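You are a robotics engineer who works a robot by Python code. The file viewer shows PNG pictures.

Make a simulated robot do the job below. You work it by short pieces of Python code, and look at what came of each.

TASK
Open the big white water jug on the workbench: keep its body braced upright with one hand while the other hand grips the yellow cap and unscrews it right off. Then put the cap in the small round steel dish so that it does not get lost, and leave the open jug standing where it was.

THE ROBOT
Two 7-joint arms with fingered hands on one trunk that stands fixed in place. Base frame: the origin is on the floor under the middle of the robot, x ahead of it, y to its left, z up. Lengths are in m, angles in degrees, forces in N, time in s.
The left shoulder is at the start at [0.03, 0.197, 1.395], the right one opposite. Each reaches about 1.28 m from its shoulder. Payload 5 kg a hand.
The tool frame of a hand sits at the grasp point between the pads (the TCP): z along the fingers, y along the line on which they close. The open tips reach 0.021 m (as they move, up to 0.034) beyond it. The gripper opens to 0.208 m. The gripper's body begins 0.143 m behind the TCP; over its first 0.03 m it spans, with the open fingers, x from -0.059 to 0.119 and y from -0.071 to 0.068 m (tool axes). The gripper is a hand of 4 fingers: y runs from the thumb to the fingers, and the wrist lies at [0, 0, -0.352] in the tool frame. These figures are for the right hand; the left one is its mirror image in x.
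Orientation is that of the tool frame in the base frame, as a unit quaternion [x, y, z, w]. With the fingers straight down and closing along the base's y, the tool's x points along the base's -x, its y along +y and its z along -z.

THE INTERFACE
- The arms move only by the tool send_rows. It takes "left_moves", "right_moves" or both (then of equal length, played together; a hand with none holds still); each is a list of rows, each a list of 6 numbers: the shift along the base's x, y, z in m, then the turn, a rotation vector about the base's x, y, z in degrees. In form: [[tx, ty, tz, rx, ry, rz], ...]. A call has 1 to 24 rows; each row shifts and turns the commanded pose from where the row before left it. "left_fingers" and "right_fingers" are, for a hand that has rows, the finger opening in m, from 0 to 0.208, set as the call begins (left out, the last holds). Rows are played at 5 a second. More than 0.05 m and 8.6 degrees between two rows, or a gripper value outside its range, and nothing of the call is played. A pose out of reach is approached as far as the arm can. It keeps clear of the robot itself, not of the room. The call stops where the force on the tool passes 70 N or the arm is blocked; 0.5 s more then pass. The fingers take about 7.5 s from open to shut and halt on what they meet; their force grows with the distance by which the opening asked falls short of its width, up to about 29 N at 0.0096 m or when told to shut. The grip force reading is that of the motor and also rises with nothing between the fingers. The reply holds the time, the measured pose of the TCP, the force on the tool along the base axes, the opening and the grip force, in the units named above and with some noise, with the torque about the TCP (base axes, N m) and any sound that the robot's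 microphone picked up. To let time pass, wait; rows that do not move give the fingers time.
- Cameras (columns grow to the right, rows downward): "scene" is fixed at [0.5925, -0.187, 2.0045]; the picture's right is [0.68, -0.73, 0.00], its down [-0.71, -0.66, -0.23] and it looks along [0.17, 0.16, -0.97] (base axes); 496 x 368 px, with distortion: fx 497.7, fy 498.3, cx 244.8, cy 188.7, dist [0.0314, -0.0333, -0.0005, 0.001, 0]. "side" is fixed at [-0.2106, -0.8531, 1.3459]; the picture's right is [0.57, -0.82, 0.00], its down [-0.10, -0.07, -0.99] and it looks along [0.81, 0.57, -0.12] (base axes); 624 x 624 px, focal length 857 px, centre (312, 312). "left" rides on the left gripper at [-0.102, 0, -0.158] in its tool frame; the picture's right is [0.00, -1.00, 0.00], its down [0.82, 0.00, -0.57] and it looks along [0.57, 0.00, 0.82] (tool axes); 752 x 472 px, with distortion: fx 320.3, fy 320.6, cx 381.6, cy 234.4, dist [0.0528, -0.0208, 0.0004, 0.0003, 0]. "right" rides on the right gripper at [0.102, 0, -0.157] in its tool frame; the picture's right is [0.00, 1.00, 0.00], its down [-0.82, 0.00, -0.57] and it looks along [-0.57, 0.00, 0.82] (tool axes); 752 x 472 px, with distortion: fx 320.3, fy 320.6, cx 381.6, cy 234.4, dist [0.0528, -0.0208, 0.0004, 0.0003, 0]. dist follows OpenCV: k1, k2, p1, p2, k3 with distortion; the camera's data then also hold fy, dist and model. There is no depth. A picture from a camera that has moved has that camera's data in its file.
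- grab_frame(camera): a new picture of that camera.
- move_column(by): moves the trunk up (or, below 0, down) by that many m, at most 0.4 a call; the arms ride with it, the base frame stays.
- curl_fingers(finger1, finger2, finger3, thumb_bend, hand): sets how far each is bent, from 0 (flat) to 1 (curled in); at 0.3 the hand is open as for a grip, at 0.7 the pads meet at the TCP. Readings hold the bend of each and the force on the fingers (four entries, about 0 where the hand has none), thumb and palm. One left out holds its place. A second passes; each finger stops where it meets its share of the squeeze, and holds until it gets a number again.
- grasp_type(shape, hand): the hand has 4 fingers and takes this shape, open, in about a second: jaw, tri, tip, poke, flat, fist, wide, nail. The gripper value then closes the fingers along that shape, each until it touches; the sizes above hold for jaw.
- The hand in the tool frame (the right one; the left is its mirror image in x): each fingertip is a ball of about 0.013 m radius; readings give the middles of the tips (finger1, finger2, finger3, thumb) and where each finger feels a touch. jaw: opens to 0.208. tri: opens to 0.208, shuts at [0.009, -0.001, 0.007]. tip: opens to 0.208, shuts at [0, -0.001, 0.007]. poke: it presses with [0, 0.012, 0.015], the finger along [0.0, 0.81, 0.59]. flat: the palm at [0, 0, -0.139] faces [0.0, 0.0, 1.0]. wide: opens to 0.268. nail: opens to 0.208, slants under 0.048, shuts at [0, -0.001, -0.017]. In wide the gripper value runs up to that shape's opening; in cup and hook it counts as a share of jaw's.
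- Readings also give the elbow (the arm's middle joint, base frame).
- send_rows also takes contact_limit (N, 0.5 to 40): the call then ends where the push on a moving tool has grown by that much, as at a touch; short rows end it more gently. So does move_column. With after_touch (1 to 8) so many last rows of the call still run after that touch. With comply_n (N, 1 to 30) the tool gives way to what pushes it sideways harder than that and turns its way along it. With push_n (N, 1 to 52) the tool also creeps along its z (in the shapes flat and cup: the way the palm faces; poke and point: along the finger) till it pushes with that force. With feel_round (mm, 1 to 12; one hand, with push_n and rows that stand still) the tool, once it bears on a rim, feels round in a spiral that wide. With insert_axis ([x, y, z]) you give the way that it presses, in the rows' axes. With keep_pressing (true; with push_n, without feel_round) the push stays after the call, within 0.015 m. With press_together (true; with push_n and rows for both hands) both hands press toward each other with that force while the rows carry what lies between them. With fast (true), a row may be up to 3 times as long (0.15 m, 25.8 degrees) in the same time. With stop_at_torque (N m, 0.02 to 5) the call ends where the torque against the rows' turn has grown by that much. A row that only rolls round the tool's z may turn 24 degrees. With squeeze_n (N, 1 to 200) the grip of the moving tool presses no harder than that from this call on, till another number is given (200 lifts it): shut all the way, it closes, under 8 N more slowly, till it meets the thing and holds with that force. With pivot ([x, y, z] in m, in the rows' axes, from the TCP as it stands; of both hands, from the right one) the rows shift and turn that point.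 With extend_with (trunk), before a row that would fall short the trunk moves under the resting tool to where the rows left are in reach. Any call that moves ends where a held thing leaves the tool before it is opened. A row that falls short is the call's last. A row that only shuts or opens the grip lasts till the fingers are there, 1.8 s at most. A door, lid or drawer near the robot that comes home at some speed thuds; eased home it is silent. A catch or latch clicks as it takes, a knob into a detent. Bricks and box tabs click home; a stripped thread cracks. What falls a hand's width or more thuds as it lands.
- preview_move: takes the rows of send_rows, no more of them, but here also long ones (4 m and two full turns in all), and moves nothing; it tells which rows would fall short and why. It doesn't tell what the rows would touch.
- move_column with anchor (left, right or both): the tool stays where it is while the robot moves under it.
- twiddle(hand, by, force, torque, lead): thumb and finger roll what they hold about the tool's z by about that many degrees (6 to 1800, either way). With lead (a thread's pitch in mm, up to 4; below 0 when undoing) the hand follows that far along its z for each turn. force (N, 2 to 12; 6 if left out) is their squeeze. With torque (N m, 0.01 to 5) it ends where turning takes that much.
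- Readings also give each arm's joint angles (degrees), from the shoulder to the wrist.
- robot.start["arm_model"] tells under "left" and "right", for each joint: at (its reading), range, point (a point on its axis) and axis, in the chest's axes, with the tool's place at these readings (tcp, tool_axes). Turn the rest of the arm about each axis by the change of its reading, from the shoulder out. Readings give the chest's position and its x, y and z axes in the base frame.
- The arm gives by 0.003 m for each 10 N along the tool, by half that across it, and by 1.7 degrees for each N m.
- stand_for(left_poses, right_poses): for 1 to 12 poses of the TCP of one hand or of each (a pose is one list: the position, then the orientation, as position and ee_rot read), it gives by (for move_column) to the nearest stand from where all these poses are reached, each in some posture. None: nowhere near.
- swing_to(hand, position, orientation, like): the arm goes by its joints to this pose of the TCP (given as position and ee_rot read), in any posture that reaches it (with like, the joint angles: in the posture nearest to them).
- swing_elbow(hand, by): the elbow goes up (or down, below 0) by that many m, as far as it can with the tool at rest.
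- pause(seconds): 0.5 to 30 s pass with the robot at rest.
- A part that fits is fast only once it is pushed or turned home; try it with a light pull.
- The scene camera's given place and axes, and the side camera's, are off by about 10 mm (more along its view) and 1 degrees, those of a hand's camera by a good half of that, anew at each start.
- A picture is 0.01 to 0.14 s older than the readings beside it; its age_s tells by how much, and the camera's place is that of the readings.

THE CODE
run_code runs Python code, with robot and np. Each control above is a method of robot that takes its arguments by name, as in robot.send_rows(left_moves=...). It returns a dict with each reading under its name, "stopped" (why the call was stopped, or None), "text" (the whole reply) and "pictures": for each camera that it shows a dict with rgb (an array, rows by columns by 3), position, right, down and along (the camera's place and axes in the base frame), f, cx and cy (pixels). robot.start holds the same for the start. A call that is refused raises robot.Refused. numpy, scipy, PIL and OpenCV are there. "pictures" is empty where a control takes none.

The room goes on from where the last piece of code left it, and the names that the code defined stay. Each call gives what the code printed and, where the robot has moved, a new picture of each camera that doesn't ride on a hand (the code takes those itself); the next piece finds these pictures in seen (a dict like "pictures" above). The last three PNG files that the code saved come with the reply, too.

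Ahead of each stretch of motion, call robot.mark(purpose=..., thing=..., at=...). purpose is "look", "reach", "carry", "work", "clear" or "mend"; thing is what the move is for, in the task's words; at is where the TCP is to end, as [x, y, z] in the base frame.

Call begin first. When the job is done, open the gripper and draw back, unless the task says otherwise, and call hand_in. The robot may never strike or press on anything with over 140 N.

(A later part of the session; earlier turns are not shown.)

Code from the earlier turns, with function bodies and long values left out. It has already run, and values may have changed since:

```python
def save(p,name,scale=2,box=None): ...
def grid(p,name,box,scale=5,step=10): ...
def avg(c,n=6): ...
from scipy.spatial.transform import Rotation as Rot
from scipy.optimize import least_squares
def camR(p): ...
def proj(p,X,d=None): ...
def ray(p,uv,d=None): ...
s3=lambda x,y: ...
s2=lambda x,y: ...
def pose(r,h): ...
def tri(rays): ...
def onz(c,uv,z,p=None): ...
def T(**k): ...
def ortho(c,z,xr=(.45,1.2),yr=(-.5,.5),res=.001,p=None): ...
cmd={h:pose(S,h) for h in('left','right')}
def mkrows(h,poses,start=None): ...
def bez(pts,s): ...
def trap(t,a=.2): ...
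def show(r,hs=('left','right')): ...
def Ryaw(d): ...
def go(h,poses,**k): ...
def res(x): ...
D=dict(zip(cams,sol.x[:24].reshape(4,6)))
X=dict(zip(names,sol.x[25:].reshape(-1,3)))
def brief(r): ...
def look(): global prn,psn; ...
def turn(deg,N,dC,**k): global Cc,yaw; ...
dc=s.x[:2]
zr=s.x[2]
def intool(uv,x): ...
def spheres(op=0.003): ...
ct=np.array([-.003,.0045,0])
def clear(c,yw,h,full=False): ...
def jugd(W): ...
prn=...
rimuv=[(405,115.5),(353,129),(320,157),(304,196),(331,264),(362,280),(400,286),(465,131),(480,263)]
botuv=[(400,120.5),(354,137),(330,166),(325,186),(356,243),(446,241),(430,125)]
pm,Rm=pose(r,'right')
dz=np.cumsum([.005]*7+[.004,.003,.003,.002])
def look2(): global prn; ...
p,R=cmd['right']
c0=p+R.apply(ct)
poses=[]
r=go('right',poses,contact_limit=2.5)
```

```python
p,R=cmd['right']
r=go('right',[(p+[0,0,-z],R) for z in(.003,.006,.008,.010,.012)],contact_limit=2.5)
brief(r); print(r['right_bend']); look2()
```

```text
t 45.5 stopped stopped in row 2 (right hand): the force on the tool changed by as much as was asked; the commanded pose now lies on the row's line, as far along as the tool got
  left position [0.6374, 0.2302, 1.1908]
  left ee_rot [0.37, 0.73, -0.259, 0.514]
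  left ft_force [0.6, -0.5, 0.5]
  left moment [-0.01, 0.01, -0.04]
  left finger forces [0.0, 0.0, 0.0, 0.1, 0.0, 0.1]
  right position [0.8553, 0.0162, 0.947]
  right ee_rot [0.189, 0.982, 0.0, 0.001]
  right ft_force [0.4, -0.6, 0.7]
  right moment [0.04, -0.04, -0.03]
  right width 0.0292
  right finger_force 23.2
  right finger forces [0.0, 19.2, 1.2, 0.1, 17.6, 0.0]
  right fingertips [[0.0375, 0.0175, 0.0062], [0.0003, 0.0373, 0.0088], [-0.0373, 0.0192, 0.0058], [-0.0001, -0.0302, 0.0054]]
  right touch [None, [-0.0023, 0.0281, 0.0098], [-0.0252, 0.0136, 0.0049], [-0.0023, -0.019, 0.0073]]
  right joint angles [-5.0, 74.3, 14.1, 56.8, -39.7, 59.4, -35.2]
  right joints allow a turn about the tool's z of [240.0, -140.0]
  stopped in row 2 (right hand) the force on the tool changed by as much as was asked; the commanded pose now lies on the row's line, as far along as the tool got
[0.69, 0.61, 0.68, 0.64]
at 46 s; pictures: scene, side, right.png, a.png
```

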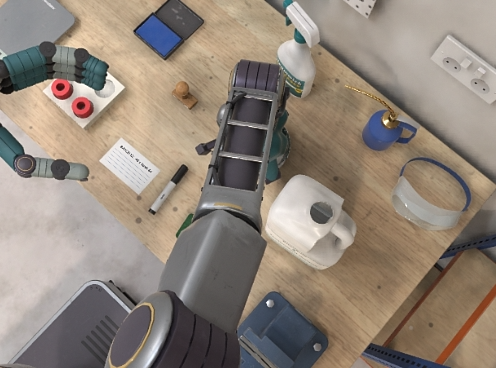

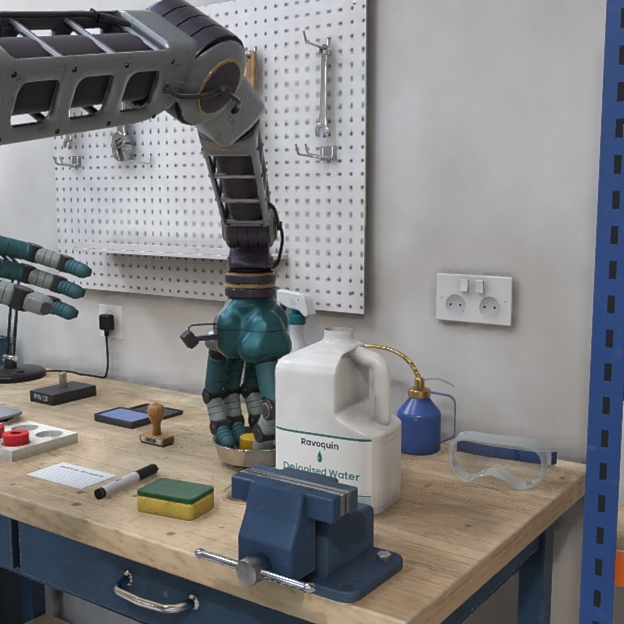

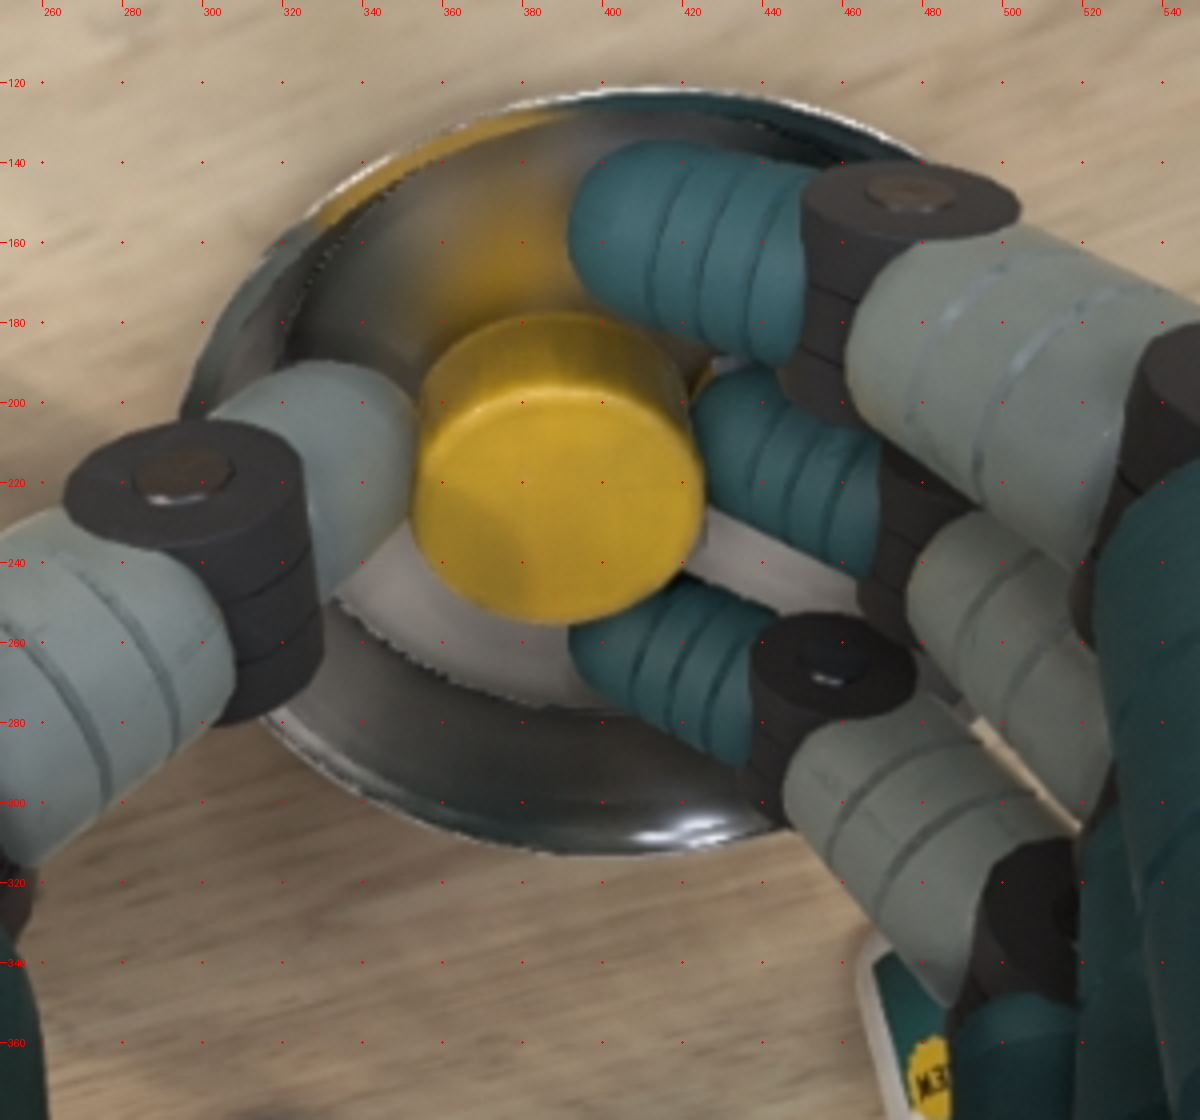

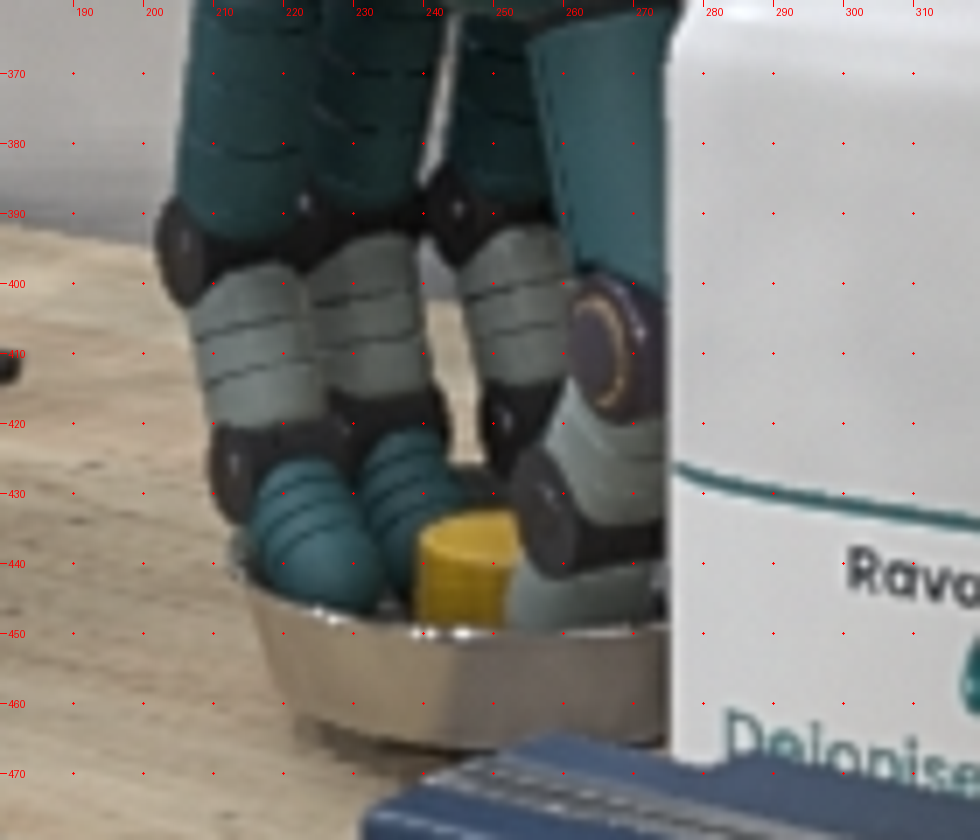

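```python
p,R=cmd['right']
r=go('right',[(p+[-.003,-.0005,0],R)])
robot.mark(purpose='clear',thing='yellow cap',at=[.852,.016,.947])
r=robot.curl_fingers(finger2=0.58,finger3=0.655,thumb_bend=0.62,hand='right')
brief(r); print(r['right_bend']); look2()
```

```text
t 47.3 stopped None
  left position [0.637, 0.2301, 1.191]
  left ee_rot [0.369, 0.73, -0.258, 0.514]
  left ft_force [0.0, -0.7, 0.2]
  left mean force [-0.12, -0.21, -0.06]
  left moment [-0.01, 0.03, 0.06]
  left finger forces [0.0, 0.1, 0.0, 0.0, 0.1, 0.1]
  right position [0.8525, 0.016, 0.9482]
  right ee_rot [0.189, 0.982, 0.003, 0.002]
  right ft_force [-0.4, 0.0, 5.1]
  right mean force [1.05, 1.62, 2.62]
  right moment [0.15, -0.08, 0.01]
  right width 0.0489
  right finger_force 2.6
  right finger forces [0.0, 4.0, 0.0, 0.0, 0.6, 0.0]
  right fingertips [[0.0367, 0.0186, 0.006], [0.0009, 0.0445, 0.01], [-0.0377, 0.0277, 0.0059], [0.0003, -0.0328, 0.0075]]
  right touch [None, [-0.0027, 0.0443, 0.0257], None, [-0.0019, -0.0179, 0.0097]]
  right joint angles [-4.8, 73.7, 14.1, 58.0, -39.7, 58.7, -34.9]
[0.69, 0.57, 0.65, 0.65]
at 47 s; pictures: scene, side, right.png, a.png
```

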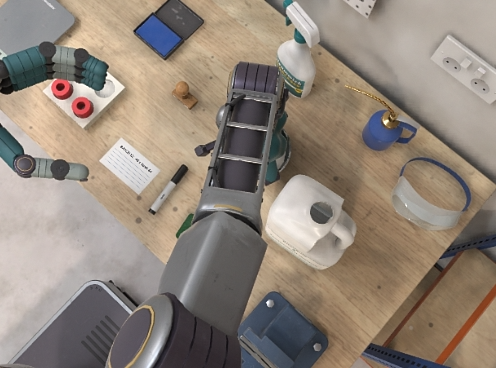

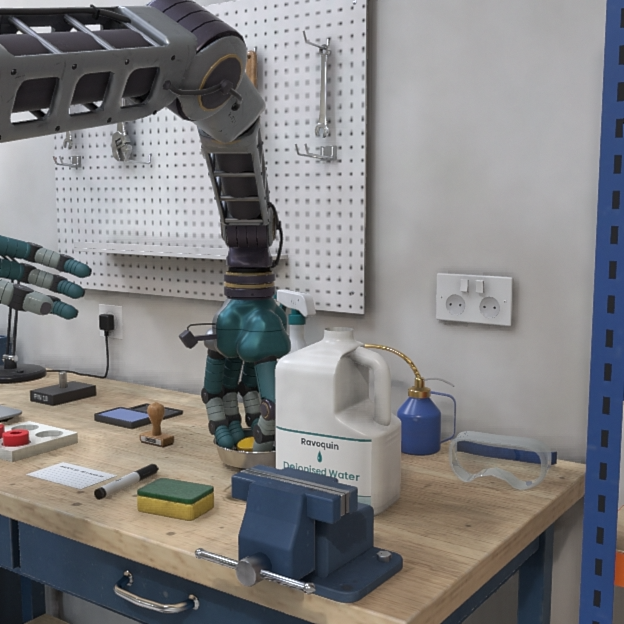

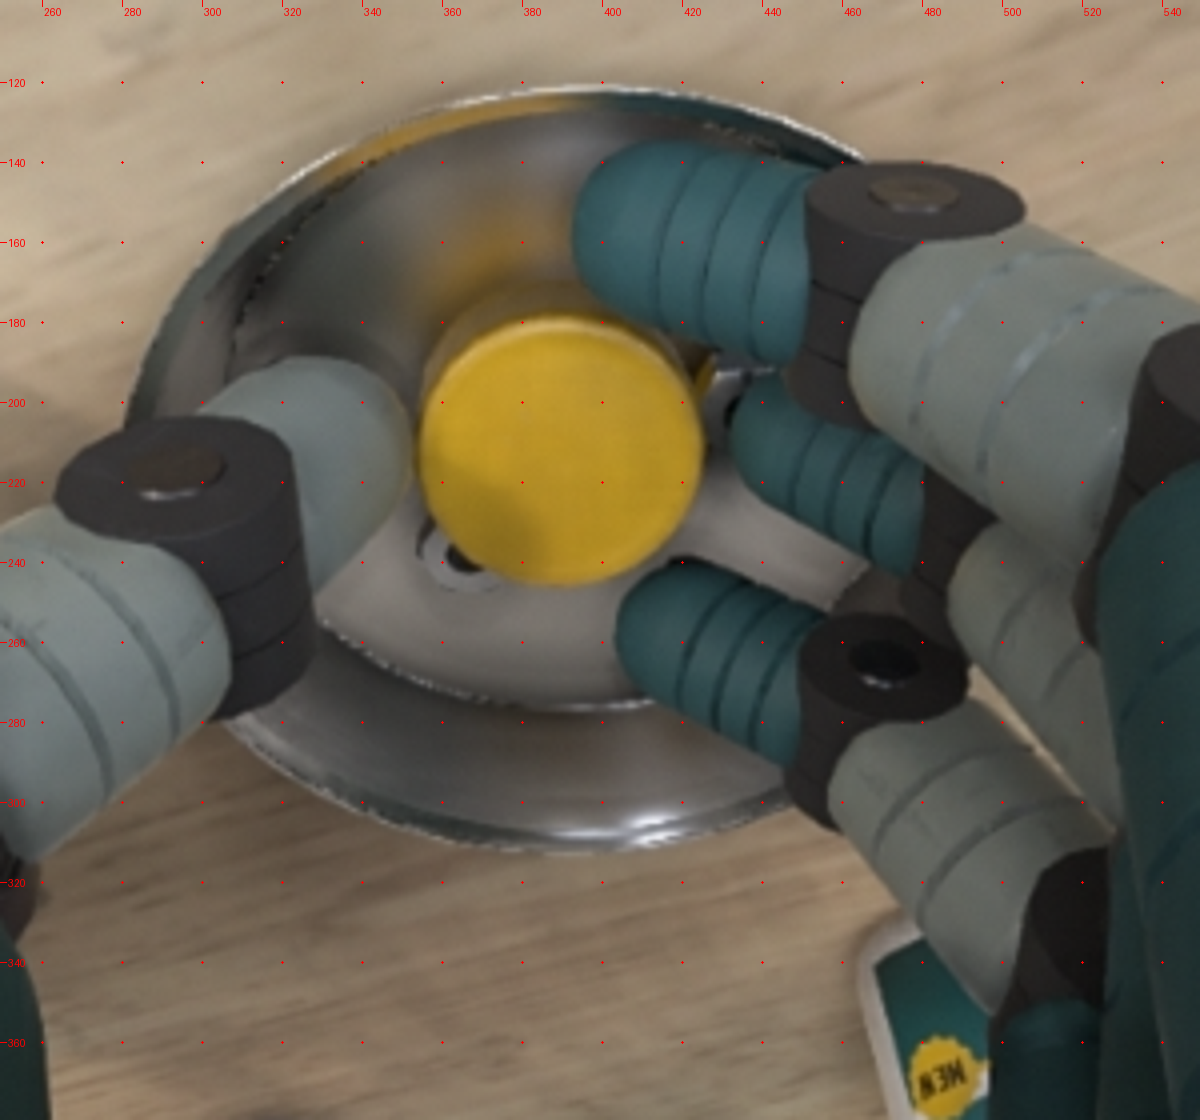

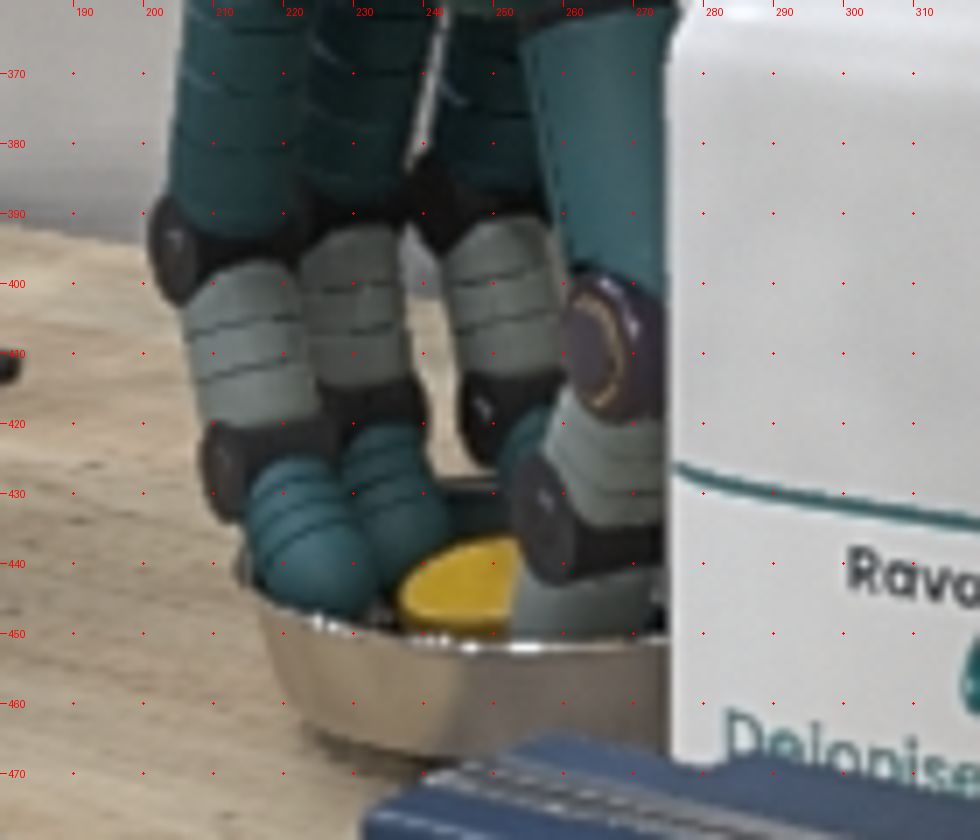

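```python
p,R=cmd['right']
robot.mark(purpose='clear',thing='yellow cap',at=[.80,.005,1.24])
r=go('right',[(p+[0,-.0005,z],R) for z in(.004,.012,.025,.045)])
print(r['stopped'],r['right_finger forces'],r['right_ft_force'])
prn=robot.grab_frame(camera='right')['pictures']['right']; save(prn,'b.png',3,(230,60,560,340))
if r['stopped'] is None and max(r['right_finger forces'])<.4:
    p,R=cmd['right']; pe=np.array([.80,.005,1.24])
    r=go('right',[(bez([p,p+[0,0,.17],pe],trap(i/10)),R) for i in range(1,11)],right_fingers=0.09)
    brief(r)
prn=robot.grab_frame(camera='right')['pictures']['right']; save(prn,'right.png',2)
grid(robot.grab_frame(camera='side')['pictures']['side'],'a.png',(200,280,470,530),4)
```

```text
None [0.1, 0.0, 0.0, 0.1, 0.0, 0.0] [0.1, -0.3, 0.4]
t 51.6 stopped None
  left position [0.6373, 0.2301, 1.1909]
  left ee_rot [0.369, 0.73, -0.258, 0.514]
  left ft_force [-0.5, -0.1, 0.5]
  left moment [0.02, -0.03, -0.02]
  left finger forces [0.0, 0.0, 0.0, 0.0, 0.0, 0.0]
  right position [0.7985, 0.0028, 1.239]
  right ee_rot [0.189, 0.982, -0.001, 0.003]
  right ft_force [1.1, -0.1, -0.6]
  right moment [-0.05, -0.01, -0.01]
  right width 0.0893
  right finger_force 0.2
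  right finger forces [0.0, 0.0, 0.1, 0.1, 0.0, 0.0]
  right fingertips [[0.0375, 0.0579, 0.0076], [0.0004, 0.0579, 0.0097], [-0.037, 0.0579, 0.0081], [-0.0002, -0.0604, 0.006]]
  right joint angles [-8.6, 50.3, 18.5, 67.8, -34.3, 74.3, -34.1]
  right joints allow a turn about the tool's z of [250.0, -150.0]
at 52 s; pictures: scene, side, b.png, right.png, a.png
```

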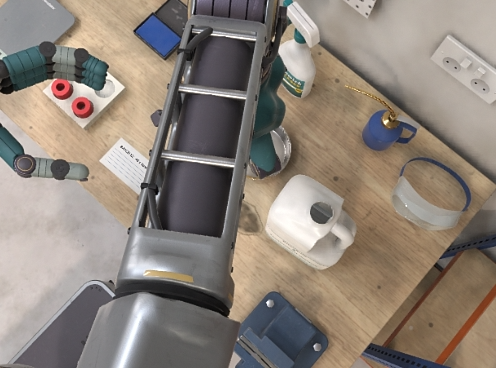

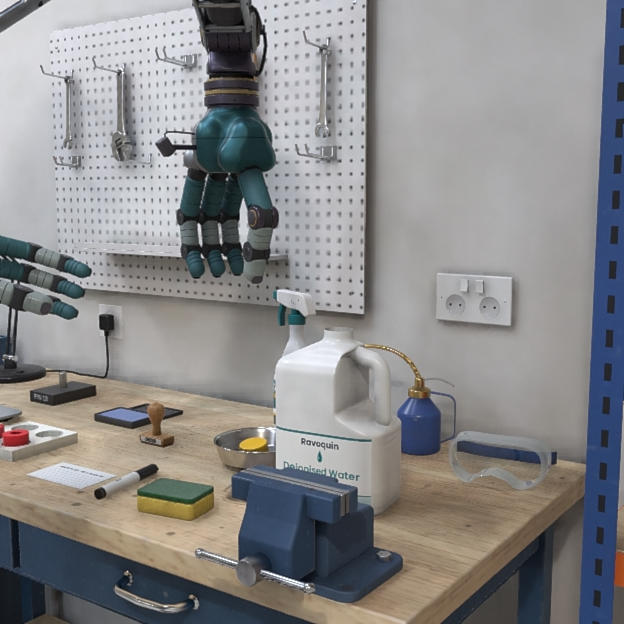

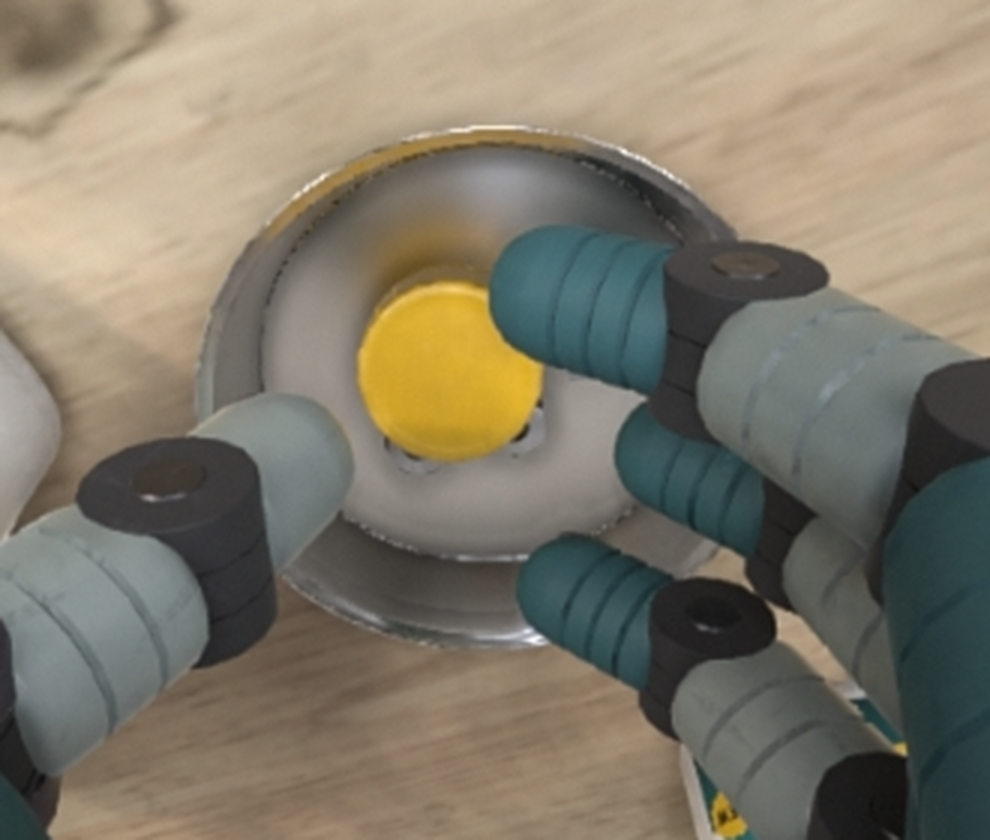

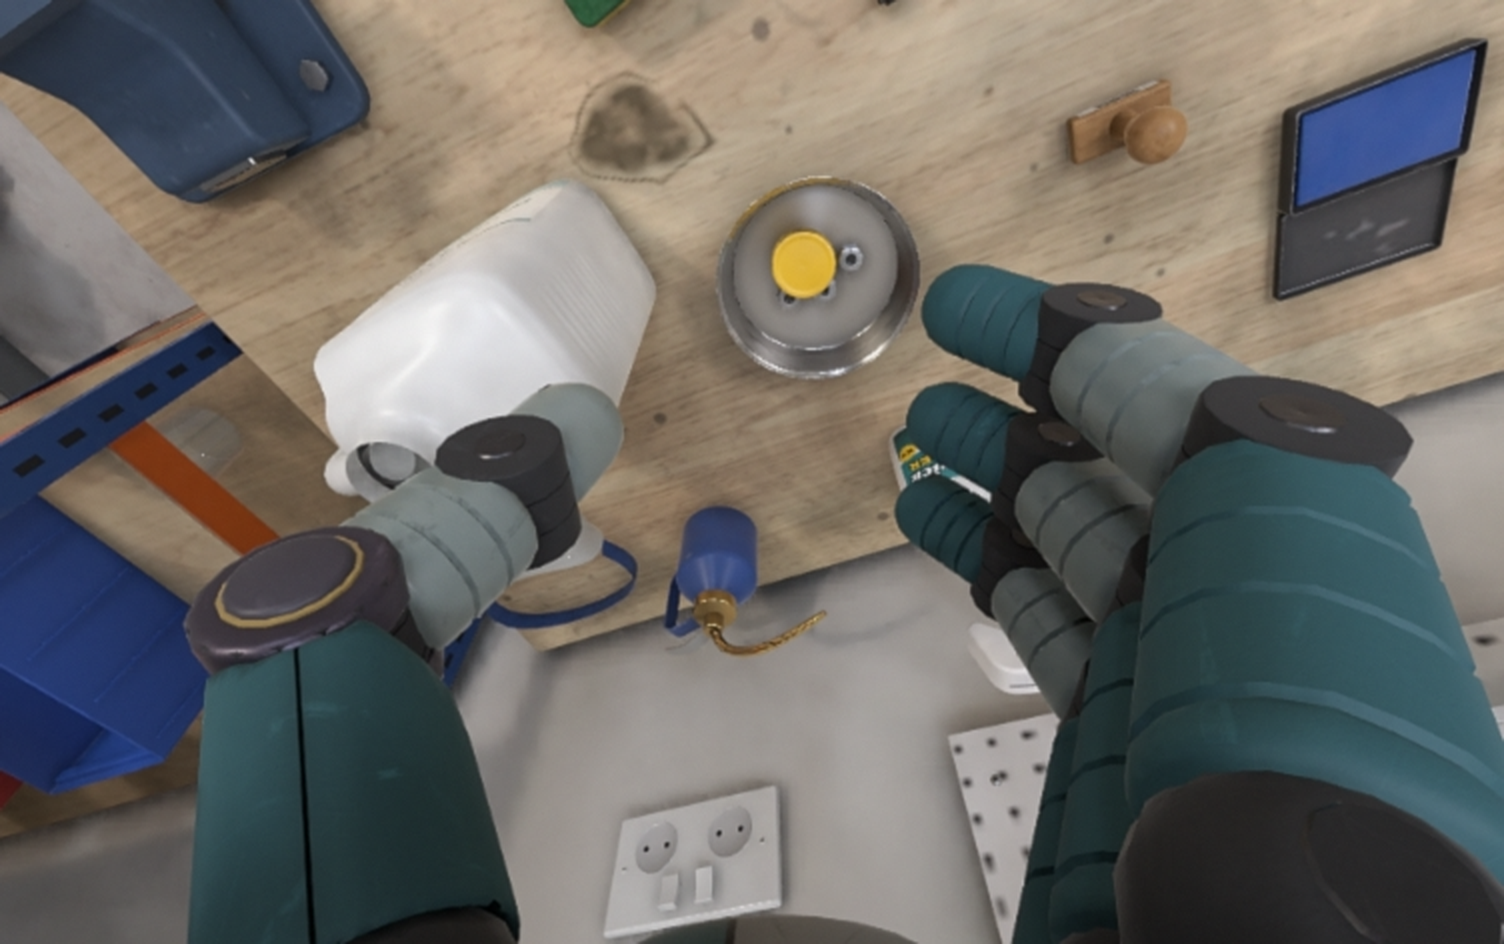

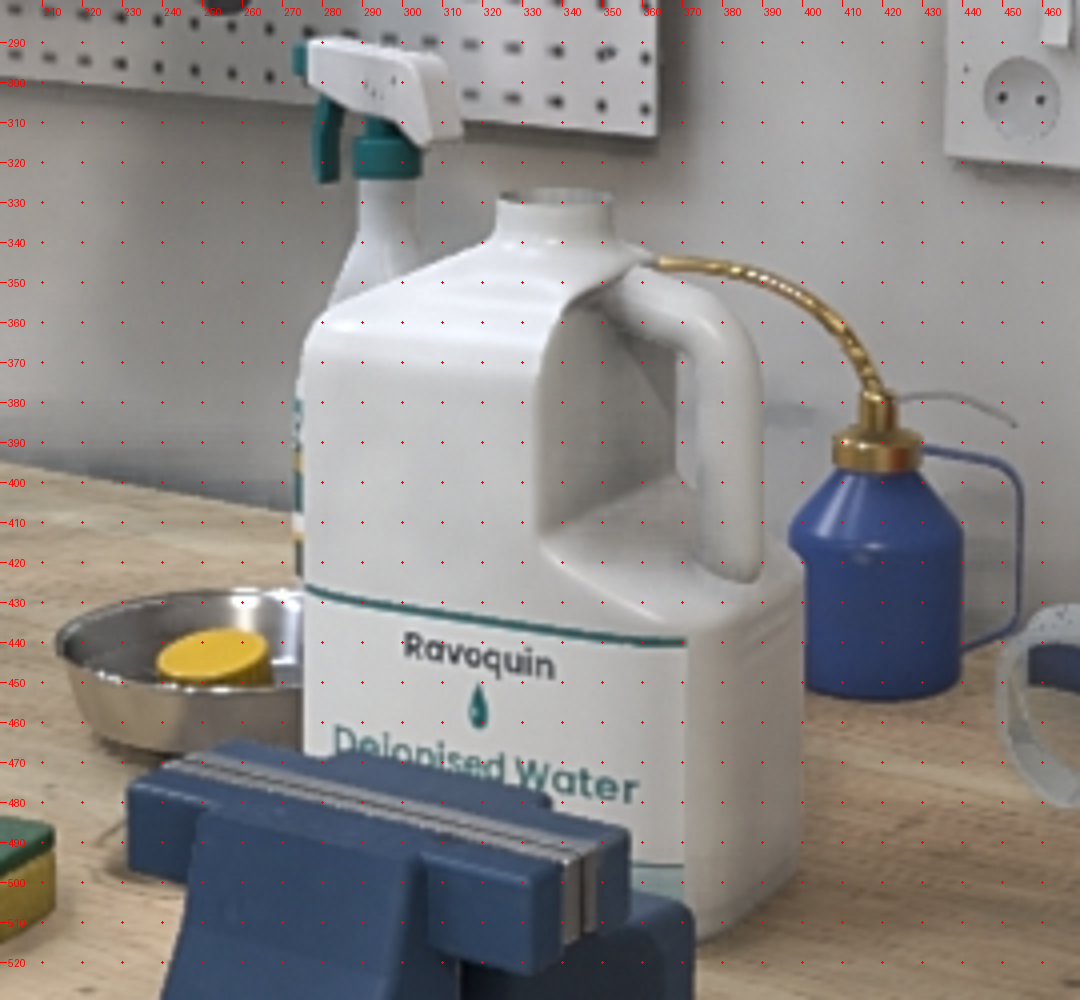

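```python
print('neck',T(scene=(321,212.5),side=(338.3,328.7)),'cap at start',X['cap'])
pts=np.array([onz('right',s2(*uv),zr,prn)[:2] for uv in [(716,275),(920,272),(822,175),(815,380),(745,346),(890,344),(748,207),(893,205)]])
s=least_squares(lambda x:np.linalg.norm(pts-x[:2],axis=1)-x[2],[.87,.02,.075]); print('dish now',s.x,'before',dc)
```

```text
neck [ 0.8009 -0.1877  1.1549] cap at start [ 0.8046 -0.1878  1.1709]
dish now [0.8716 0.0192 0.074 ] before [0.878  0.0242]
at 52 s; pictures: none, as the robot has not moved
```

Request:
hand_in()

```text
Handed in.
```

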